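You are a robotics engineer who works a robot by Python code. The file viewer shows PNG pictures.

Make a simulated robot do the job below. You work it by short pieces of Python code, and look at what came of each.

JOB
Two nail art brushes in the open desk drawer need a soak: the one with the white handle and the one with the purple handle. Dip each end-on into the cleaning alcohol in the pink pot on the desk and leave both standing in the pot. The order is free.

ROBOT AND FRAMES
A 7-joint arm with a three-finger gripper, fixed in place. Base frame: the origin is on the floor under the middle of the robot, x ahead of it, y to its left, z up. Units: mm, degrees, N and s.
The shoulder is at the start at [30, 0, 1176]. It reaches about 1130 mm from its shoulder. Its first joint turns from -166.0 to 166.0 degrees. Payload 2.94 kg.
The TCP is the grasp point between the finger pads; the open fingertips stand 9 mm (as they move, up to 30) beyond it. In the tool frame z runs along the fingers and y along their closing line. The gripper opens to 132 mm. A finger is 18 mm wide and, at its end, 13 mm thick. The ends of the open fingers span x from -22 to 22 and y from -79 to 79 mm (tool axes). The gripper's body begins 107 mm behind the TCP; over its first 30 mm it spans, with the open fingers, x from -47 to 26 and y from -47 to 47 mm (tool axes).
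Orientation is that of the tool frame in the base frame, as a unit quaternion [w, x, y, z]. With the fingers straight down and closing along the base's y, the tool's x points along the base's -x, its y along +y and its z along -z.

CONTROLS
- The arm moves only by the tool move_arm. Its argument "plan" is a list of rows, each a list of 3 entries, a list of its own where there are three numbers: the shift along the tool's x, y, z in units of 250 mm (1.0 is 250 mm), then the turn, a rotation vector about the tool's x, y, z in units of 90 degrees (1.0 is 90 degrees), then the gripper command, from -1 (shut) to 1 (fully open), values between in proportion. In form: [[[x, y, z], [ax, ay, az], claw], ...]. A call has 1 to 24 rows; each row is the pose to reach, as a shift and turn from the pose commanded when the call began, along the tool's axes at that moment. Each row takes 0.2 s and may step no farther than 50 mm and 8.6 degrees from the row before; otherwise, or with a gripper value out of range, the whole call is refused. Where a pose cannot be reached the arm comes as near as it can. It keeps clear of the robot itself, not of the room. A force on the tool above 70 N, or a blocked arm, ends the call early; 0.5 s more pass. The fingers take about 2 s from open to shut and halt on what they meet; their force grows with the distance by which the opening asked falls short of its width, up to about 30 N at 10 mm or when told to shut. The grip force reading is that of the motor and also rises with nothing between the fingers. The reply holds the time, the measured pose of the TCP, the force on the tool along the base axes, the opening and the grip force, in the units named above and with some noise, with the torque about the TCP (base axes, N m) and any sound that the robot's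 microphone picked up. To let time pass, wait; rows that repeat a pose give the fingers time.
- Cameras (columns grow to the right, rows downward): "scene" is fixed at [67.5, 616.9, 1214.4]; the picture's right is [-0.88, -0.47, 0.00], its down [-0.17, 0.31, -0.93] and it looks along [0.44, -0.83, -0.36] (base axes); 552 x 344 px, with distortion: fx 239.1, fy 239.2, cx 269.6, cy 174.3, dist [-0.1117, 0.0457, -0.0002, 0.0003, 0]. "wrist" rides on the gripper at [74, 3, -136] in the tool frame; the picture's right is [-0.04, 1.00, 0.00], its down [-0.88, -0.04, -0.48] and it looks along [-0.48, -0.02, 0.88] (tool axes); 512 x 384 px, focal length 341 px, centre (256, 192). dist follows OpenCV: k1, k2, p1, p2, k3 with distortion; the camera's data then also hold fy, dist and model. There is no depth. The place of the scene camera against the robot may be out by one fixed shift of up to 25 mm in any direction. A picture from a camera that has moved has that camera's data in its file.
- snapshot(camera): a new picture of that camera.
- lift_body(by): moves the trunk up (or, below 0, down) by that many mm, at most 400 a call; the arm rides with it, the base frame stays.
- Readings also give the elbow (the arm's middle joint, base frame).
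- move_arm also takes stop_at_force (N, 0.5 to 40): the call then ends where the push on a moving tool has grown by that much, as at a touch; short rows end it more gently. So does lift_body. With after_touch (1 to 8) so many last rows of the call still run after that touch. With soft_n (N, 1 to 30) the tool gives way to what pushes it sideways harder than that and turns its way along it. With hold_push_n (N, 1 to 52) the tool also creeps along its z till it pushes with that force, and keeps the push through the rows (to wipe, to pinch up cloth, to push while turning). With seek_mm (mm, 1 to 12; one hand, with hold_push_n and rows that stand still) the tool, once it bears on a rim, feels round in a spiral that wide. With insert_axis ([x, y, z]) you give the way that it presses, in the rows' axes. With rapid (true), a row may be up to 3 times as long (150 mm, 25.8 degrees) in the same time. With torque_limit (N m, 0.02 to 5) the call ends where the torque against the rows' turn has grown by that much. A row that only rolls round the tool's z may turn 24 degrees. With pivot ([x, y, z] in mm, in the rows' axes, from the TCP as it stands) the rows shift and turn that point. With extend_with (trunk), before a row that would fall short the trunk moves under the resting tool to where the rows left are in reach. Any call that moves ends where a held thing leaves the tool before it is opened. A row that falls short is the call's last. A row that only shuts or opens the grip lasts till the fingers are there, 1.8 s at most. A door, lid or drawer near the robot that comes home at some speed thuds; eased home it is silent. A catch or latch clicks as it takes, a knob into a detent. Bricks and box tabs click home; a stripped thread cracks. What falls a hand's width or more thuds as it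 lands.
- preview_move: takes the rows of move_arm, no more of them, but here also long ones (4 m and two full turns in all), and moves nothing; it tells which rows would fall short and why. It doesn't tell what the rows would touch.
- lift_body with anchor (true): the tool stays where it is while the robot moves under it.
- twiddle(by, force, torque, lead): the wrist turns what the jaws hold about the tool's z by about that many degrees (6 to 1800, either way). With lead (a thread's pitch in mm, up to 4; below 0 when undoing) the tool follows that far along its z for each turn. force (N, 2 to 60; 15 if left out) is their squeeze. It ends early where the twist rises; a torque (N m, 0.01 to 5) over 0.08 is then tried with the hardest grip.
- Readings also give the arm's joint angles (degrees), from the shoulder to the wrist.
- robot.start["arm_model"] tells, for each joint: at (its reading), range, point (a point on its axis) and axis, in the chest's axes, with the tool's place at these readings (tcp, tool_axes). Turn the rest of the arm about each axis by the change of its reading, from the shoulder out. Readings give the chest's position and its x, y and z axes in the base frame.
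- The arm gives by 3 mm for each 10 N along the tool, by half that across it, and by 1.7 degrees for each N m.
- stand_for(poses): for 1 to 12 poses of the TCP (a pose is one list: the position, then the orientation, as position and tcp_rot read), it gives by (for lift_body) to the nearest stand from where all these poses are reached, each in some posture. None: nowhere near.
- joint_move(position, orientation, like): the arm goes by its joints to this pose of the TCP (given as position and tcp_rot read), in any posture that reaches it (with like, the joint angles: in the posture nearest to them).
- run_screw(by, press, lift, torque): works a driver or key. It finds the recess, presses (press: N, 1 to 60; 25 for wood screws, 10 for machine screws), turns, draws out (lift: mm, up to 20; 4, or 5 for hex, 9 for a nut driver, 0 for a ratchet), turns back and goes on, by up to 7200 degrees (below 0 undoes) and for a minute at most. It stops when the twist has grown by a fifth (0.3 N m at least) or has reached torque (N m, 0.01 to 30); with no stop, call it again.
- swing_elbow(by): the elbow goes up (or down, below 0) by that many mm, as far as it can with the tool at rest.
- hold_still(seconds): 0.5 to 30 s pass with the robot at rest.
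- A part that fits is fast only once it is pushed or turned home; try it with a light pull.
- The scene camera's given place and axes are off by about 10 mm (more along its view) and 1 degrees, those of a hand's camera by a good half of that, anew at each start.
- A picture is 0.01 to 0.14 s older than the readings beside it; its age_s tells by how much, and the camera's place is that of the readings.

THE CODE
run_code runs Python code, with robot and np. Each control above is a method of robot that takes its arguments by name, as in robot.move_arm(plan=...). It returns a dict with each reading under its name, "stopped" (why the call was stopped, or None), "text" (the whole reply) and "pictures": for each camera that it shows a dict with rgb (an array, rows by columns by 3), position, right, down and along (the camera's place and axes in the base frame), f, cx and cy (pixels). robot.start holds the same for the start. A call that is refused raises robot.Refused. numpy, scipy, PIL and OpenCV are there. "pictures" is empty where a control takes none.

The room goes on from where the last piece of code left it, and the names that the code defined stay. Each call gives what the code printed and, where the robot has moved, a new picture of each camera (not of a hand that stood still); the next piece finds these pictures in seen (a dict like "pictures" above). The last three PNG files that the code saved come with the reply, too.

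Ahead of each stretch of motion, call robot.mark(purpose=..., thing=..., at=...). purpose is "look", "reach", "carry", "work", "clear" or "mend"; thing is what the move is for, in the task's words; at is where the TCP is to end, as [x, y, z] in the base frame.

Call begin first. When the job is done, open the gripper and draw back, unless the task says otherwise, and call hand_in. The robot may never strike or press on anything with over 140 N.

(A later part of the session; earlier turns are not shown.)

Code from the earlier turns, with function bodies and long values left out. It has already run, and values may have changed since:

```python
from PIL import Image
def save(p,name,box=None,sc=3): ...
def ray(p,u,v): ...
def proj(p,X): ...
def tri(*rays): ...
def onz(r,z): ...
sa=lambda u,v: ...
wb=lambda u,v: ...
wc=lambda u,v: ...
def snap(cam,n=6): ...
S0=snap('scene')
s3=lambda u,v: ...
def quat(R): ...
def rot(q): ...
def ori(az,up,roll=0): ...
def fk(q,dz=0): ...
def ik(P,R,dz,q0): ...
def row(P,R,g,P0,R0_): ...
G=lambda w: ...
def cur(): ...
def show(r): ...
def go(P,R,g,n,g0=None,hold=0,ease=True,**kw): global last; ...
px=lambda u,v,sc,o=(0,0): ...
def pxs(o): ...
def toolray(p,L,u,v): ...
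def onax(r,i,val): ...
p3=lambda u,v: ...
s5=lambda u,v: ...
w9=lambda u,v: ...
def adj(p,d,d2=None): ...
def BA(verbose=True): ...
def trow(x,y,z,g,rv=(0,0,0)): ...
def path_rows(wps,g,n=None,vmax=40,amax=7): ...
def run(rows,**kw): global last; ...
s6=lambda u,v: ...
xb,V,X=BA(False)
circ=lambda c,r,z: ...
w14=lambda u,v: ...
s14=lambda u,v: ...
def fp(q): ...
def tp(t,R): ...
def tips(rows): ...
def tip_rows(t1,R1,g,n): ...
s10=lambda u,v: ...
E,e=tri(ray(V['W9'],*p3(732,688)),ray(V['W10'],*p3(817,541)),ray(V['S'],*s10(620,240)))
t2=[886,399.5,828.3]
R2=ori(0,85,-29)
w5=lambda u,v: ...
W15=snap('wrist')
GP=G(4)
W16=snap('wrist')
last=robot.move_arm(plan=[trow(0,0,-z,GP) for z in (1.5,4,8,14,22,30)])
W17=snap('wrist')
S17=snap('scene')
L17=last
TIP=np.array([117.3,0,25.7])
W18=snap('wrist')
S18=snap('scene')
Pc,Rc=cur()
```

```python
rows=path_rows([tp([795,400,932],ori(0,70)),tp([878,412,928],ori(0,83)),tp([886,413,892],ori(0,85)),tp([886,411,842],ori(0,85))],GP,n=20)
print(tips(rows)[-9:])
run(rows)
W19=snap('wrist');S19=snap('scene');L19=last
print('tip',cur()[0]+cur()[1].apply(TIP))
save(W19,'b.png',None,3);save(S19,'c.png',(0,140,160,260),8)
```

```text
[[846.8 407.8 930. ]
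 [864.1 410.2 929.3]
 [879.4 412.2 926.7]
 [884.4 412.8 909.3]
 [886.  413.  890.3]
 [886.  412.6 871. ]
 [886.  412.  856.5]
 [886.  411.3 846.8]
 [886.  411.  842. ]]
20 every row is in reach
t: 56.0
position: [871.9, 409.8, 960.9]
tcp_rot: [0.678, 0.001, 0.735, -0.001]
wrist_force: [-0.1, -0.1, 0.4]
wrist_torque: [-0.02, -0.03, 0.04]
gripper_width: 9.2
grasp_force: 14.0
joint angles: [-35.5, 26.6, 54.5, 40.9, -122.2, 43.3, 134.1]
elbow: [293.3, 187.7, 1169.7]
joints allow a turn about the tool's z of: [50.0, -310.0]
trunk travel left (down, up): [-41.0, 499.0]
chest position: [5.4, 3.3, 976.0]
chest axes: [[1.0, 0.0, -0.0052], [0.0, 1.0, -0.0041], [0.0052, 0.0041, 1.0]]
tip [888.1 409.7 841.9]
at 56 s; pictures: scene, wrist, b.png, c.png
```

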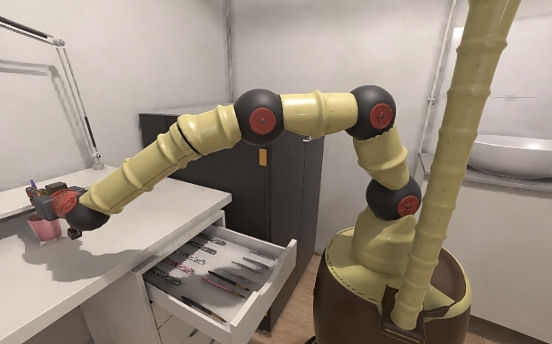

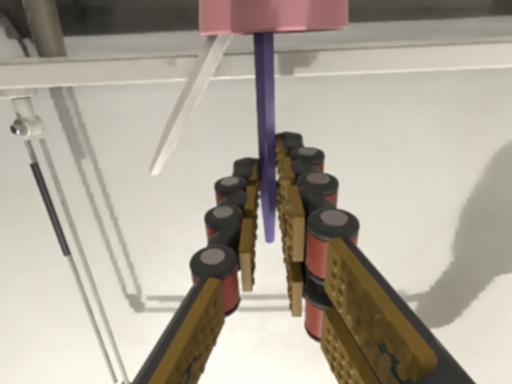

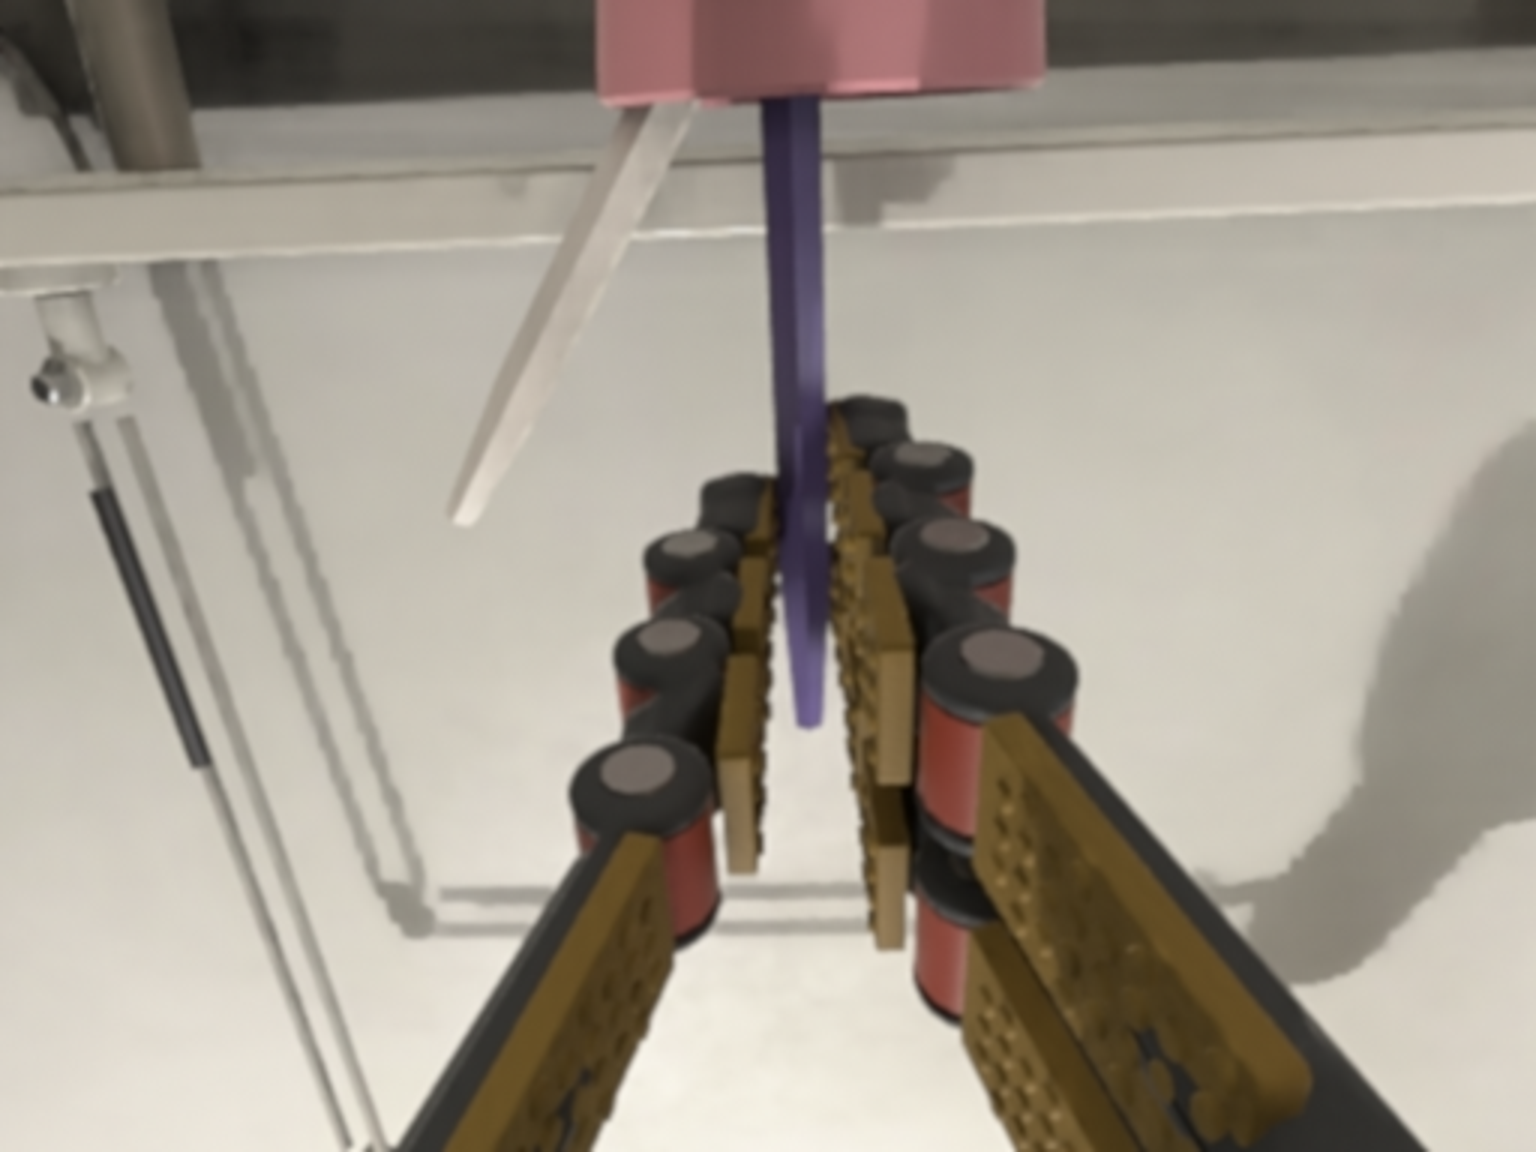

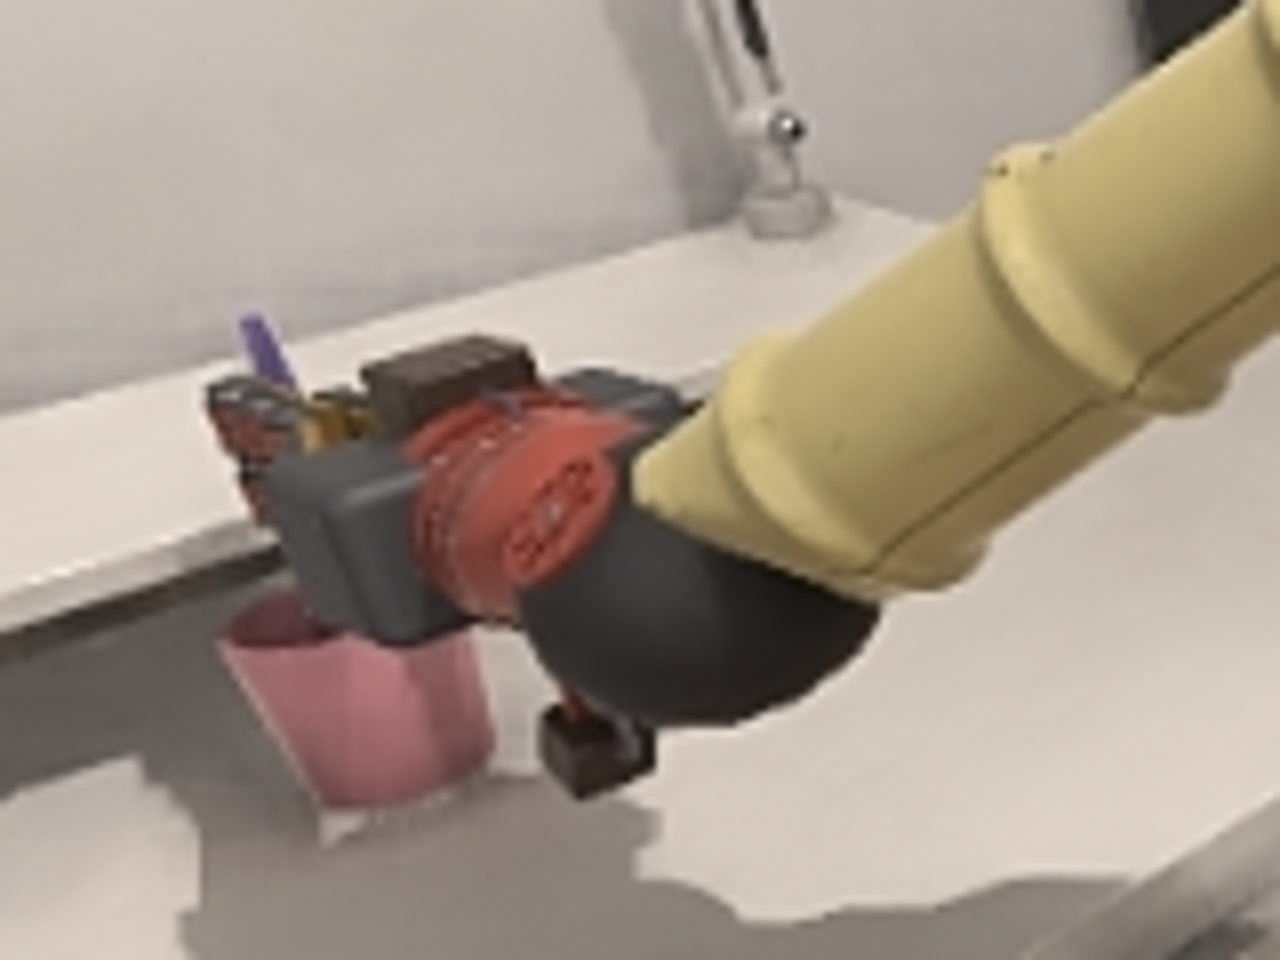

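```python
V['W19']=adj(W19,xb[:6]);print('white end px',(proj(V['W19'],E)+.5)*3)
t2=[887.5,400.5,827.8];R2=ori(0,85,-29)
robot.mark(purpose='carry',thing='nail art brush with the purple handle',at=tp(t2,R2)[0].tolist())
run(tip_rows(t2,R2,GP,12),stop_at_force=2)
print(last['stopped'],'tip',cur()[0]+cur()[1].apply(TIP))
W20=snap('wrist');S20=snap('scene');L20=last
save(W20,'b.png',None,3);save(S20,'c.png',(0,140,160,260),8)
```

```text
white end px [[453.  515.2]]
12 every row is in reach
t: 59.3
position: [869.8, 456.6, 933.5]
tcp_rot: [0.654, -0.178, 0.716, -0.166]
wrist_force: [0.8, 0.2, 0.1]
wrist_torque: [0.0, 0.02, -0.03]
gripper_width: 9.2
grasp_force: 13.6
joint angles: [-38.6, 35.5, 45.8, 41.5, -119.3, 45.7, 104.7]
elbow: [310.3, 224.6, 1152.4]
joints allow a turn about the tool's z of: [80.0, -280.0]
trunk travel left (down, up): [-41.0, 499.0]
chest position: [5.6, 3.7, 976.0]
chest axes: [[1.0, 0.0, -0.0054], [0.0, 1.0, -0.0045], [0.0054, 0.0045, 1.0]]
stopped in row 12: the force on the tool changed by as much as was asked; the commanded pose now lies on the row's line, as far along as the tool got
stopped in row 12: the force on the tool changed by as much as was asked; the commanded pose now lies on the row's line, as far along as the tool got tip [885.9 401.1 828.2]
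at 59 s; pictures: scene, wrist, b.png, c.png
```

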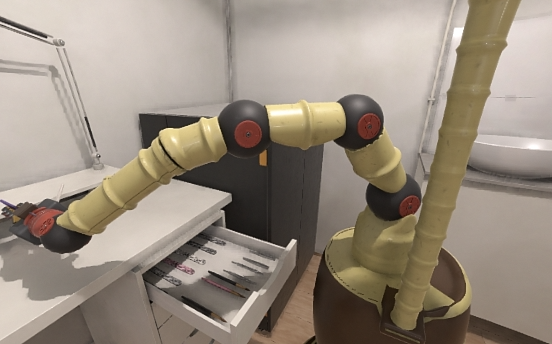

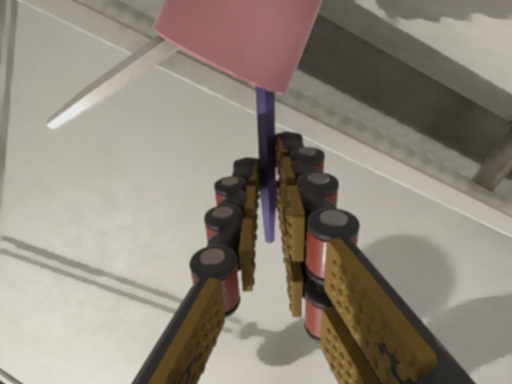

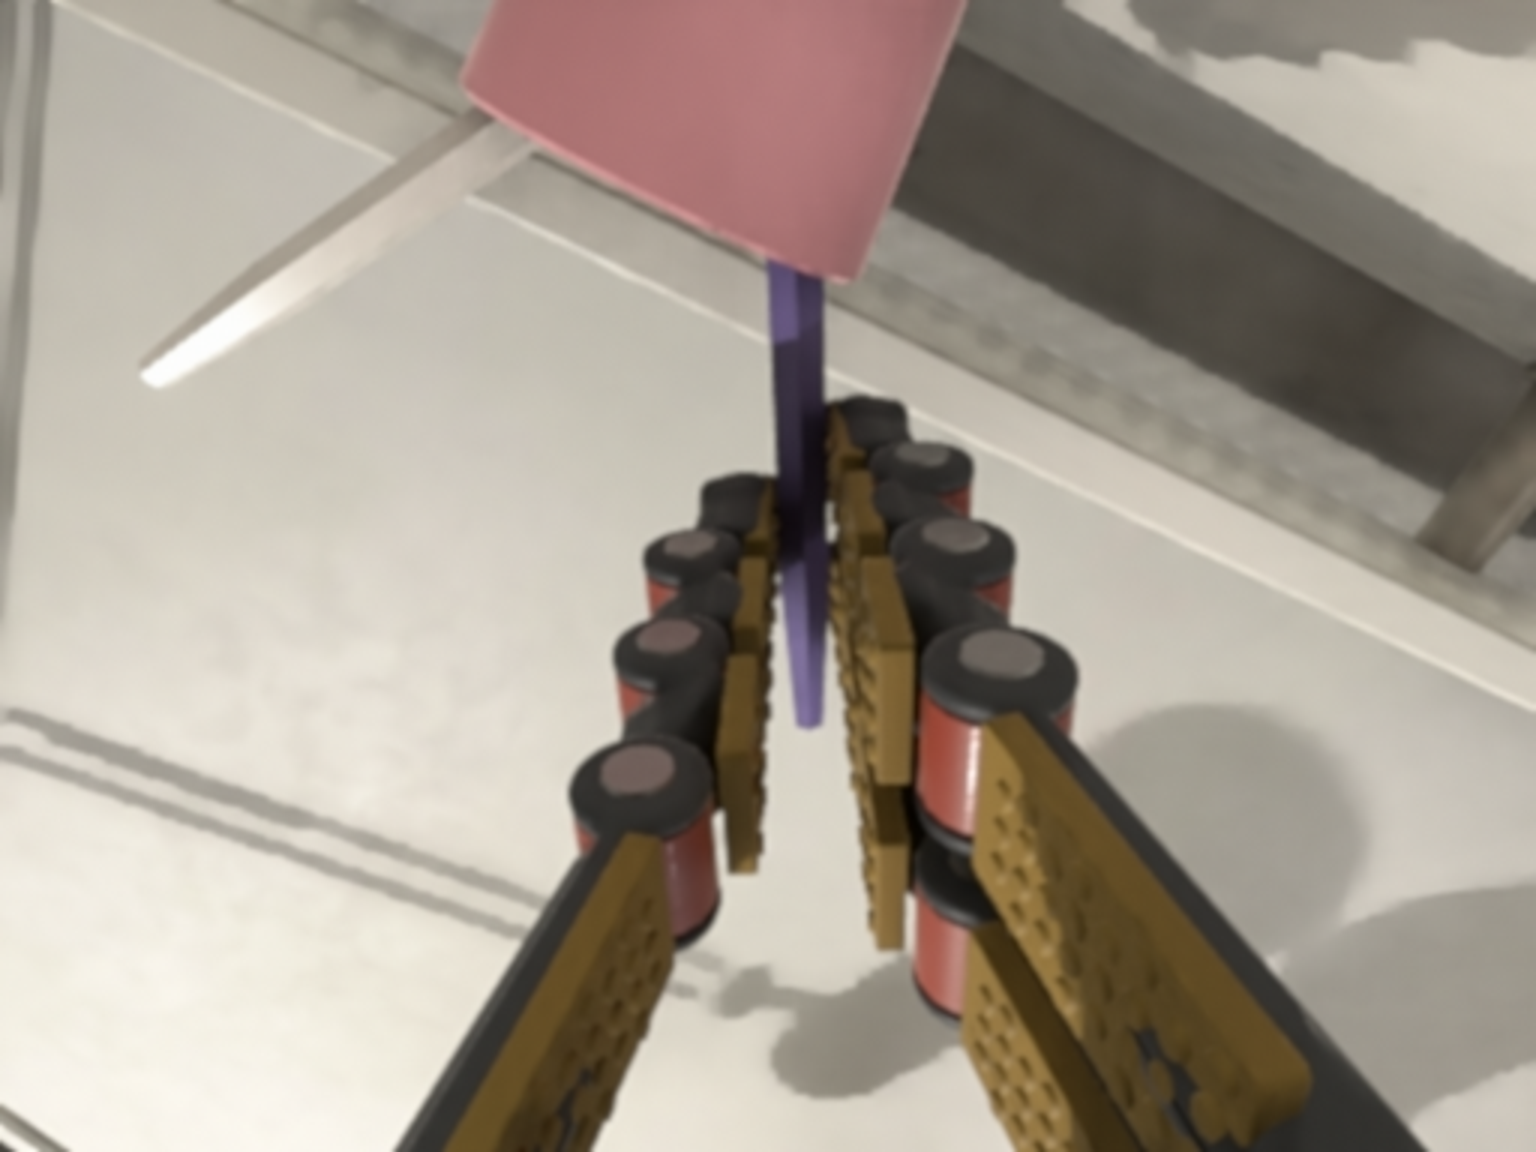

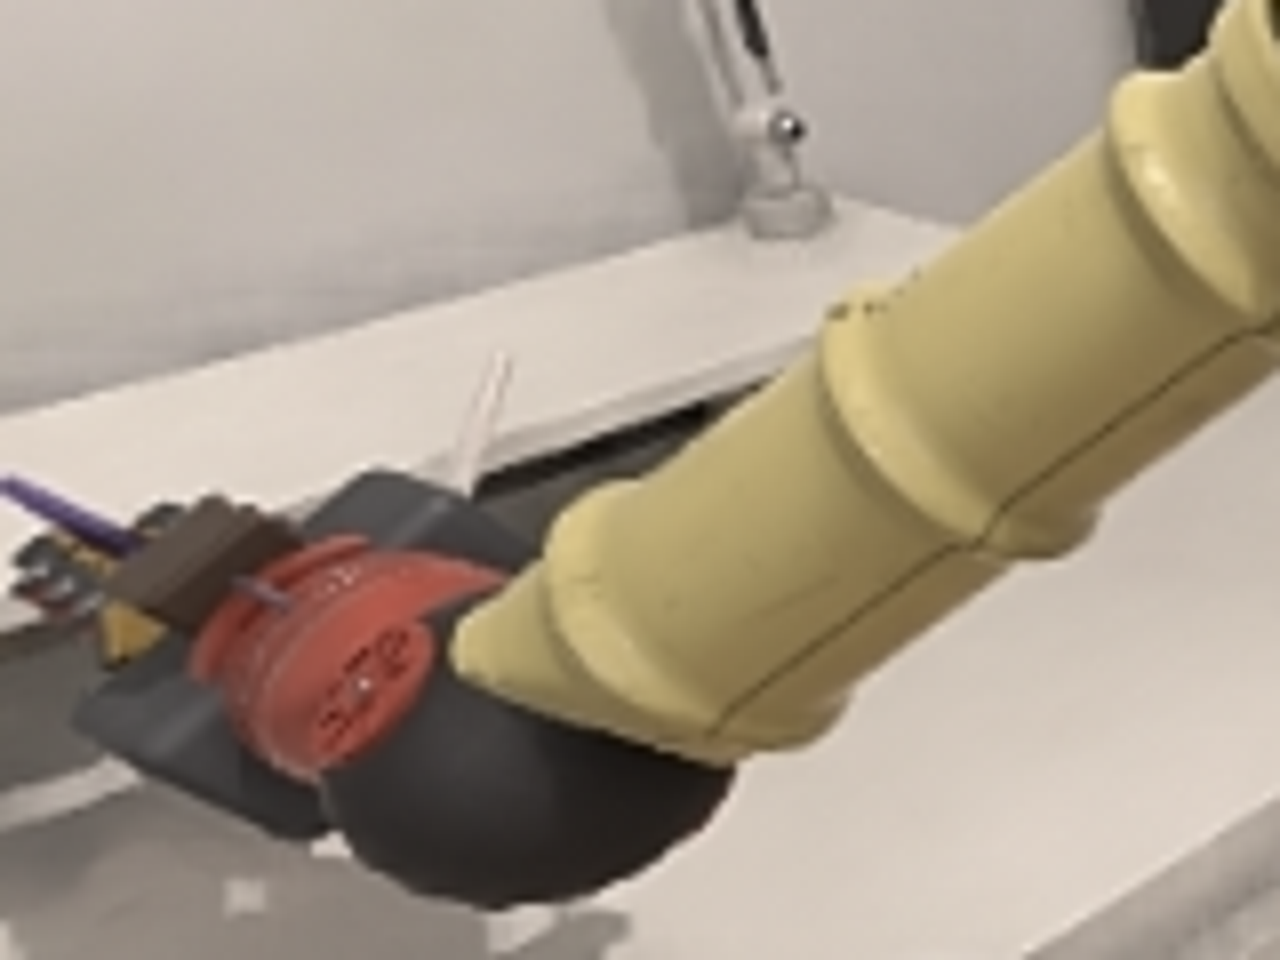

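```python
robot.mark(purpose='clear',thing='nail art brush with the purple handle',at=[735,425,1020])
last=robot.move_arm(plan=[trow(0,0,0,G(w)) for w in(14,20,28,40)]);show(last)
W21=snap('wrist');L21=last
save(W21,'b.png',None,3)
```

```text
t: 61.3
position: [869.5, 456.5, 933.0]
tcp_rot: [0.652, -0.18, 0.717, -0.166]
wrist_force: [0.3, 0.7, -0.1]
mean force: [0.1, 0.07, -0.24]
wrist_torque: [0.03, -0.01, 0.02]
gripper_width: 39.8
grasp_force: 0.0
joint angles: [-38.6, 35.4, 45.7, 41.7, -119.1, 45.5, 104.3]
elbow: [310.9, 223.9, 1152.9]
joints allow a turn about the tool's z of: [80.0, -280.0]
trunk travel left (down, up): [-41.0, 499.0]
chest position: [5.6, 3.8, 976.0]
chest axes: [[1.0, 0.0, -0.0054], [0.0, 1.0, -0.0046], [0.0054, 0.0046, 1.0]]
at 61 s; pictures: scene, wrist, b.png
```

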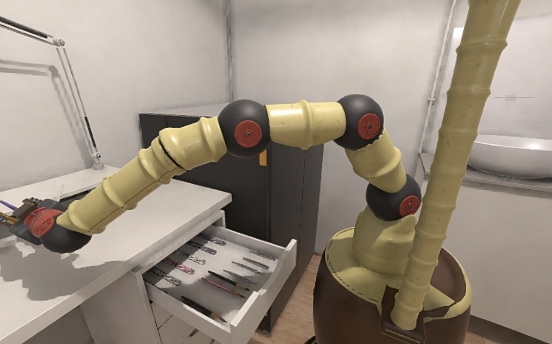

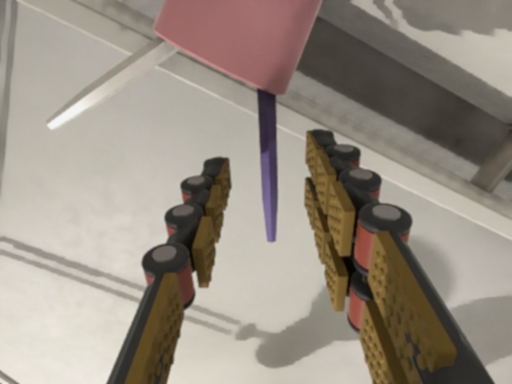

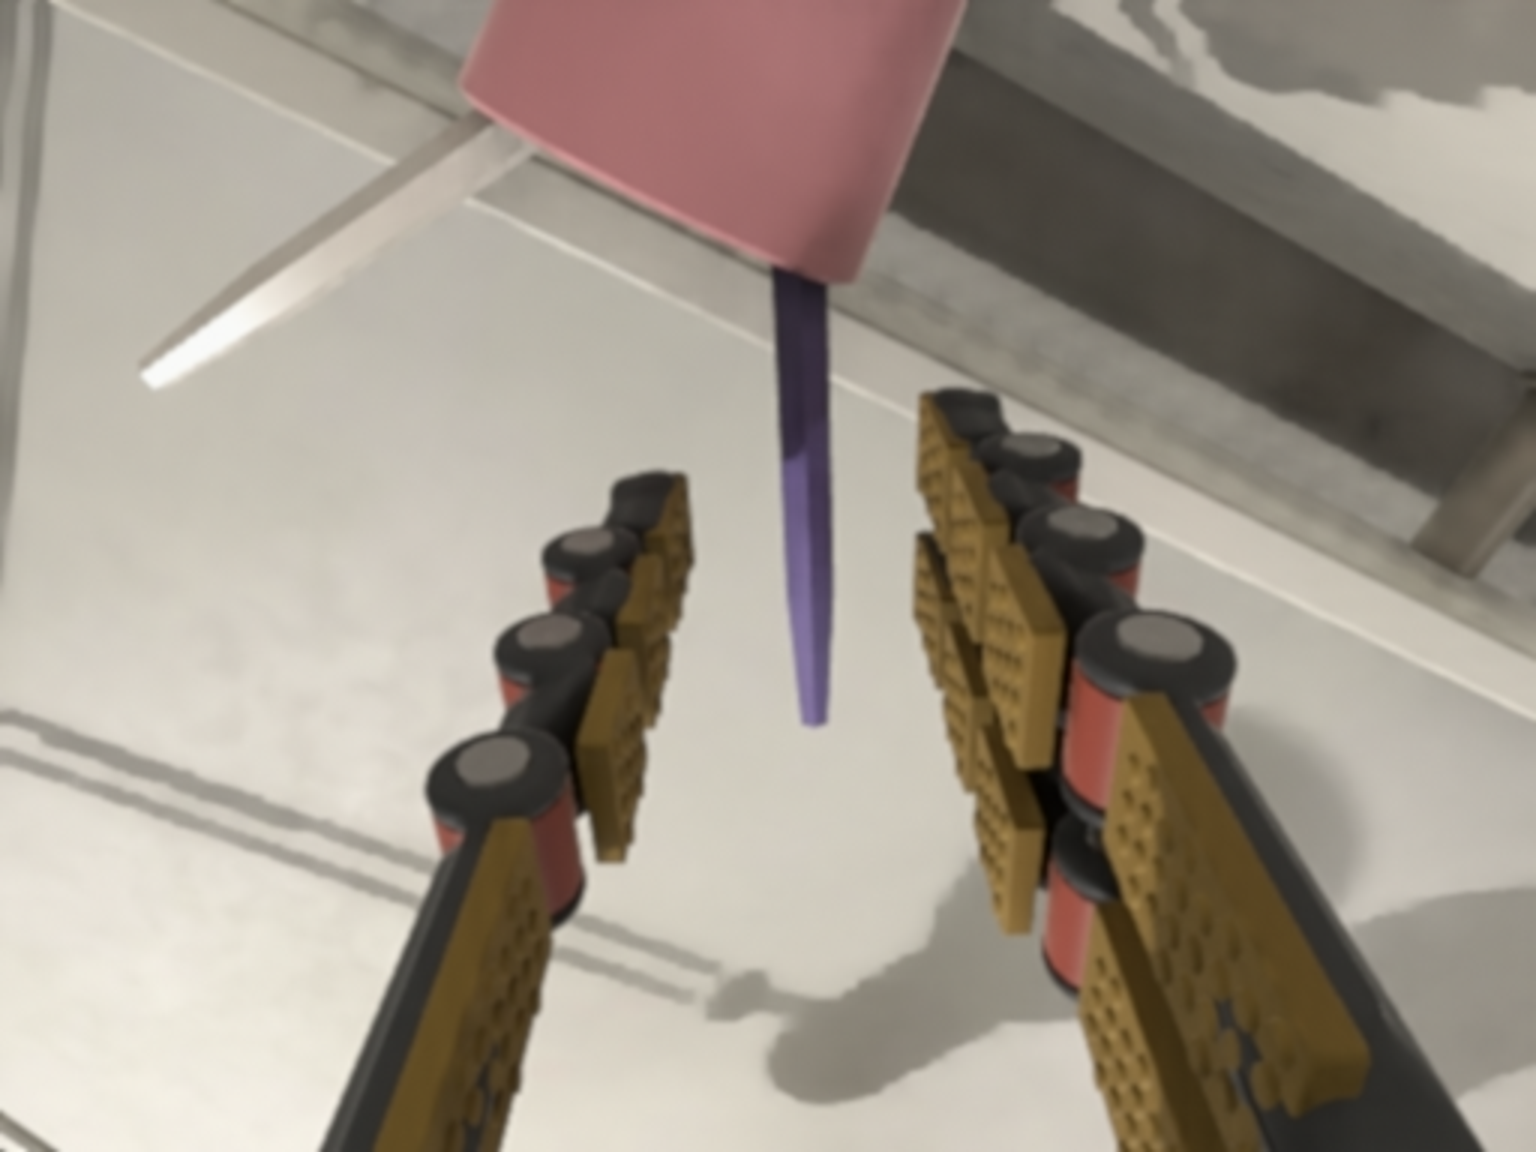

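```python
Pc,Rc=cur()
robot.mark(purpose='clear',thing='nail art brush with the purple handle',at=[735,415,1035])
run(path_rows([(Pc+Rc.apply([0,0,-42]),Rc),([735,415,1035],ori(0,50,-5))],lambda u:G(40+92*min(1,max(0,(u-0.25)/0.6)))))
W22=snap('wrist');S22=snap('scene');V['W22']=adj(W22,xb[:6])
save(W22,'a.png',None,3);save(S22,'b.png',(0,150,320,344),4)
diff=np.abs(S22['rgb']-S0['rgb']).mean(2);Image.fromarray(np.clip(diff*4,0,255).astype(np.uint8)).resize((1104,688)).save('c.png')
```

```text
13 every row is in reach
t: 64.4
position: [734.9, 415.4, 1035.1]
tcp_rot: [0.424, -0.04, 0.905, -0.016]
wrist_force: [0.3, 0.3, 0.3]
wrist_torque: [-0.03, 0.03, 0.01]
gripper_width: 132.0
grasp_force: 0.0
joint angles: [-39.7, 14.1, 30.7, 66.6, -52.6, 37.8, 68.8]
elbow: [217.6, 156.2, 1322.2]
joints allow a turn about the tool's z of: [110.0, -240.0]
trunk travel left (down, up): [-41.0, 499.0]
chest position: [4.0, 3.3, 976.8]
chest axes: [[1.0, 0.0, -0.0043], [0.0, 1.0, -0.0039], [0.0043, 0.0039, 1.0]]
at 64 s; pictures: scene, wrist, a.png, b.png, c.png
```

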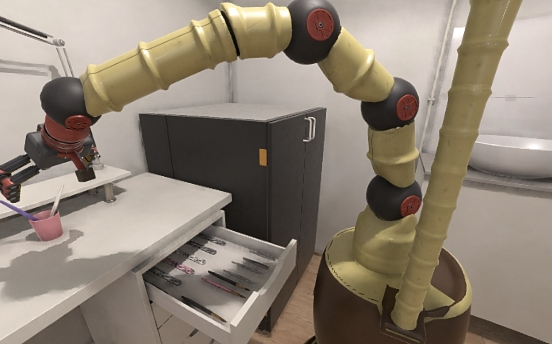

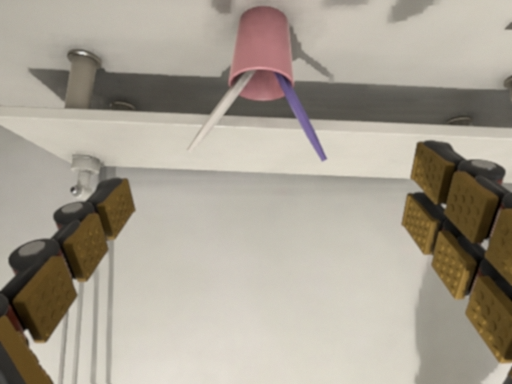

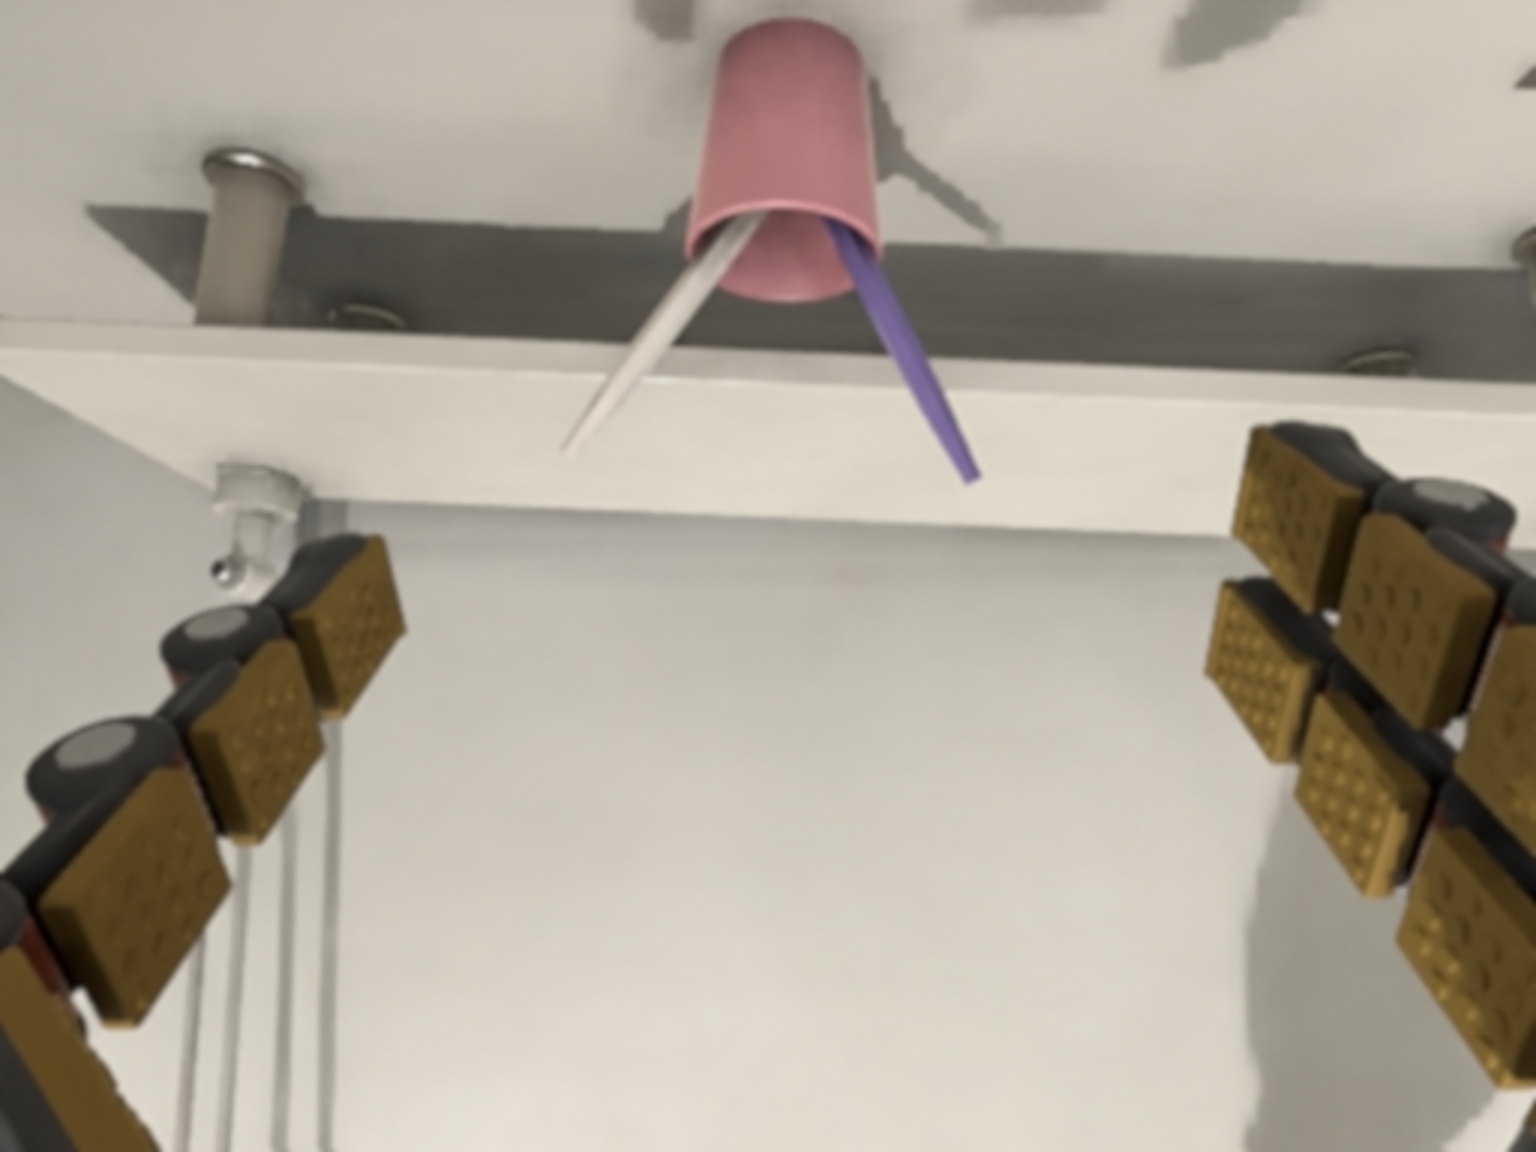

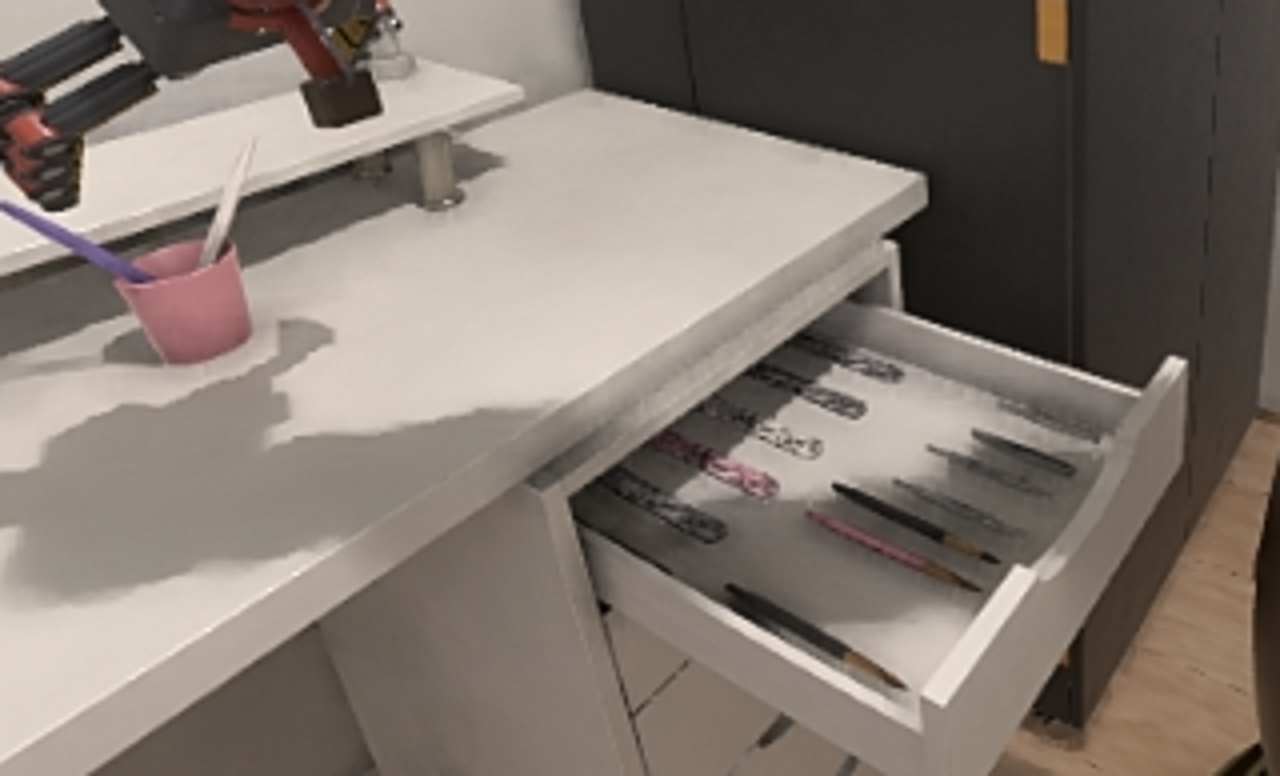

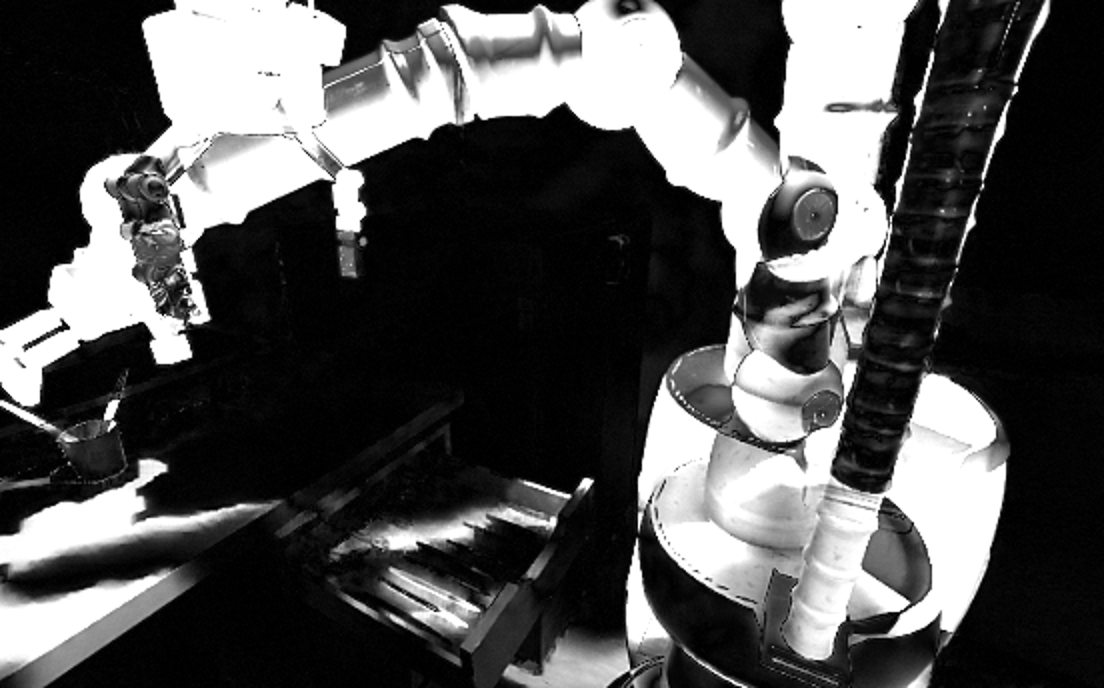

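Request:
hand_in()

```text
Handed in.
```

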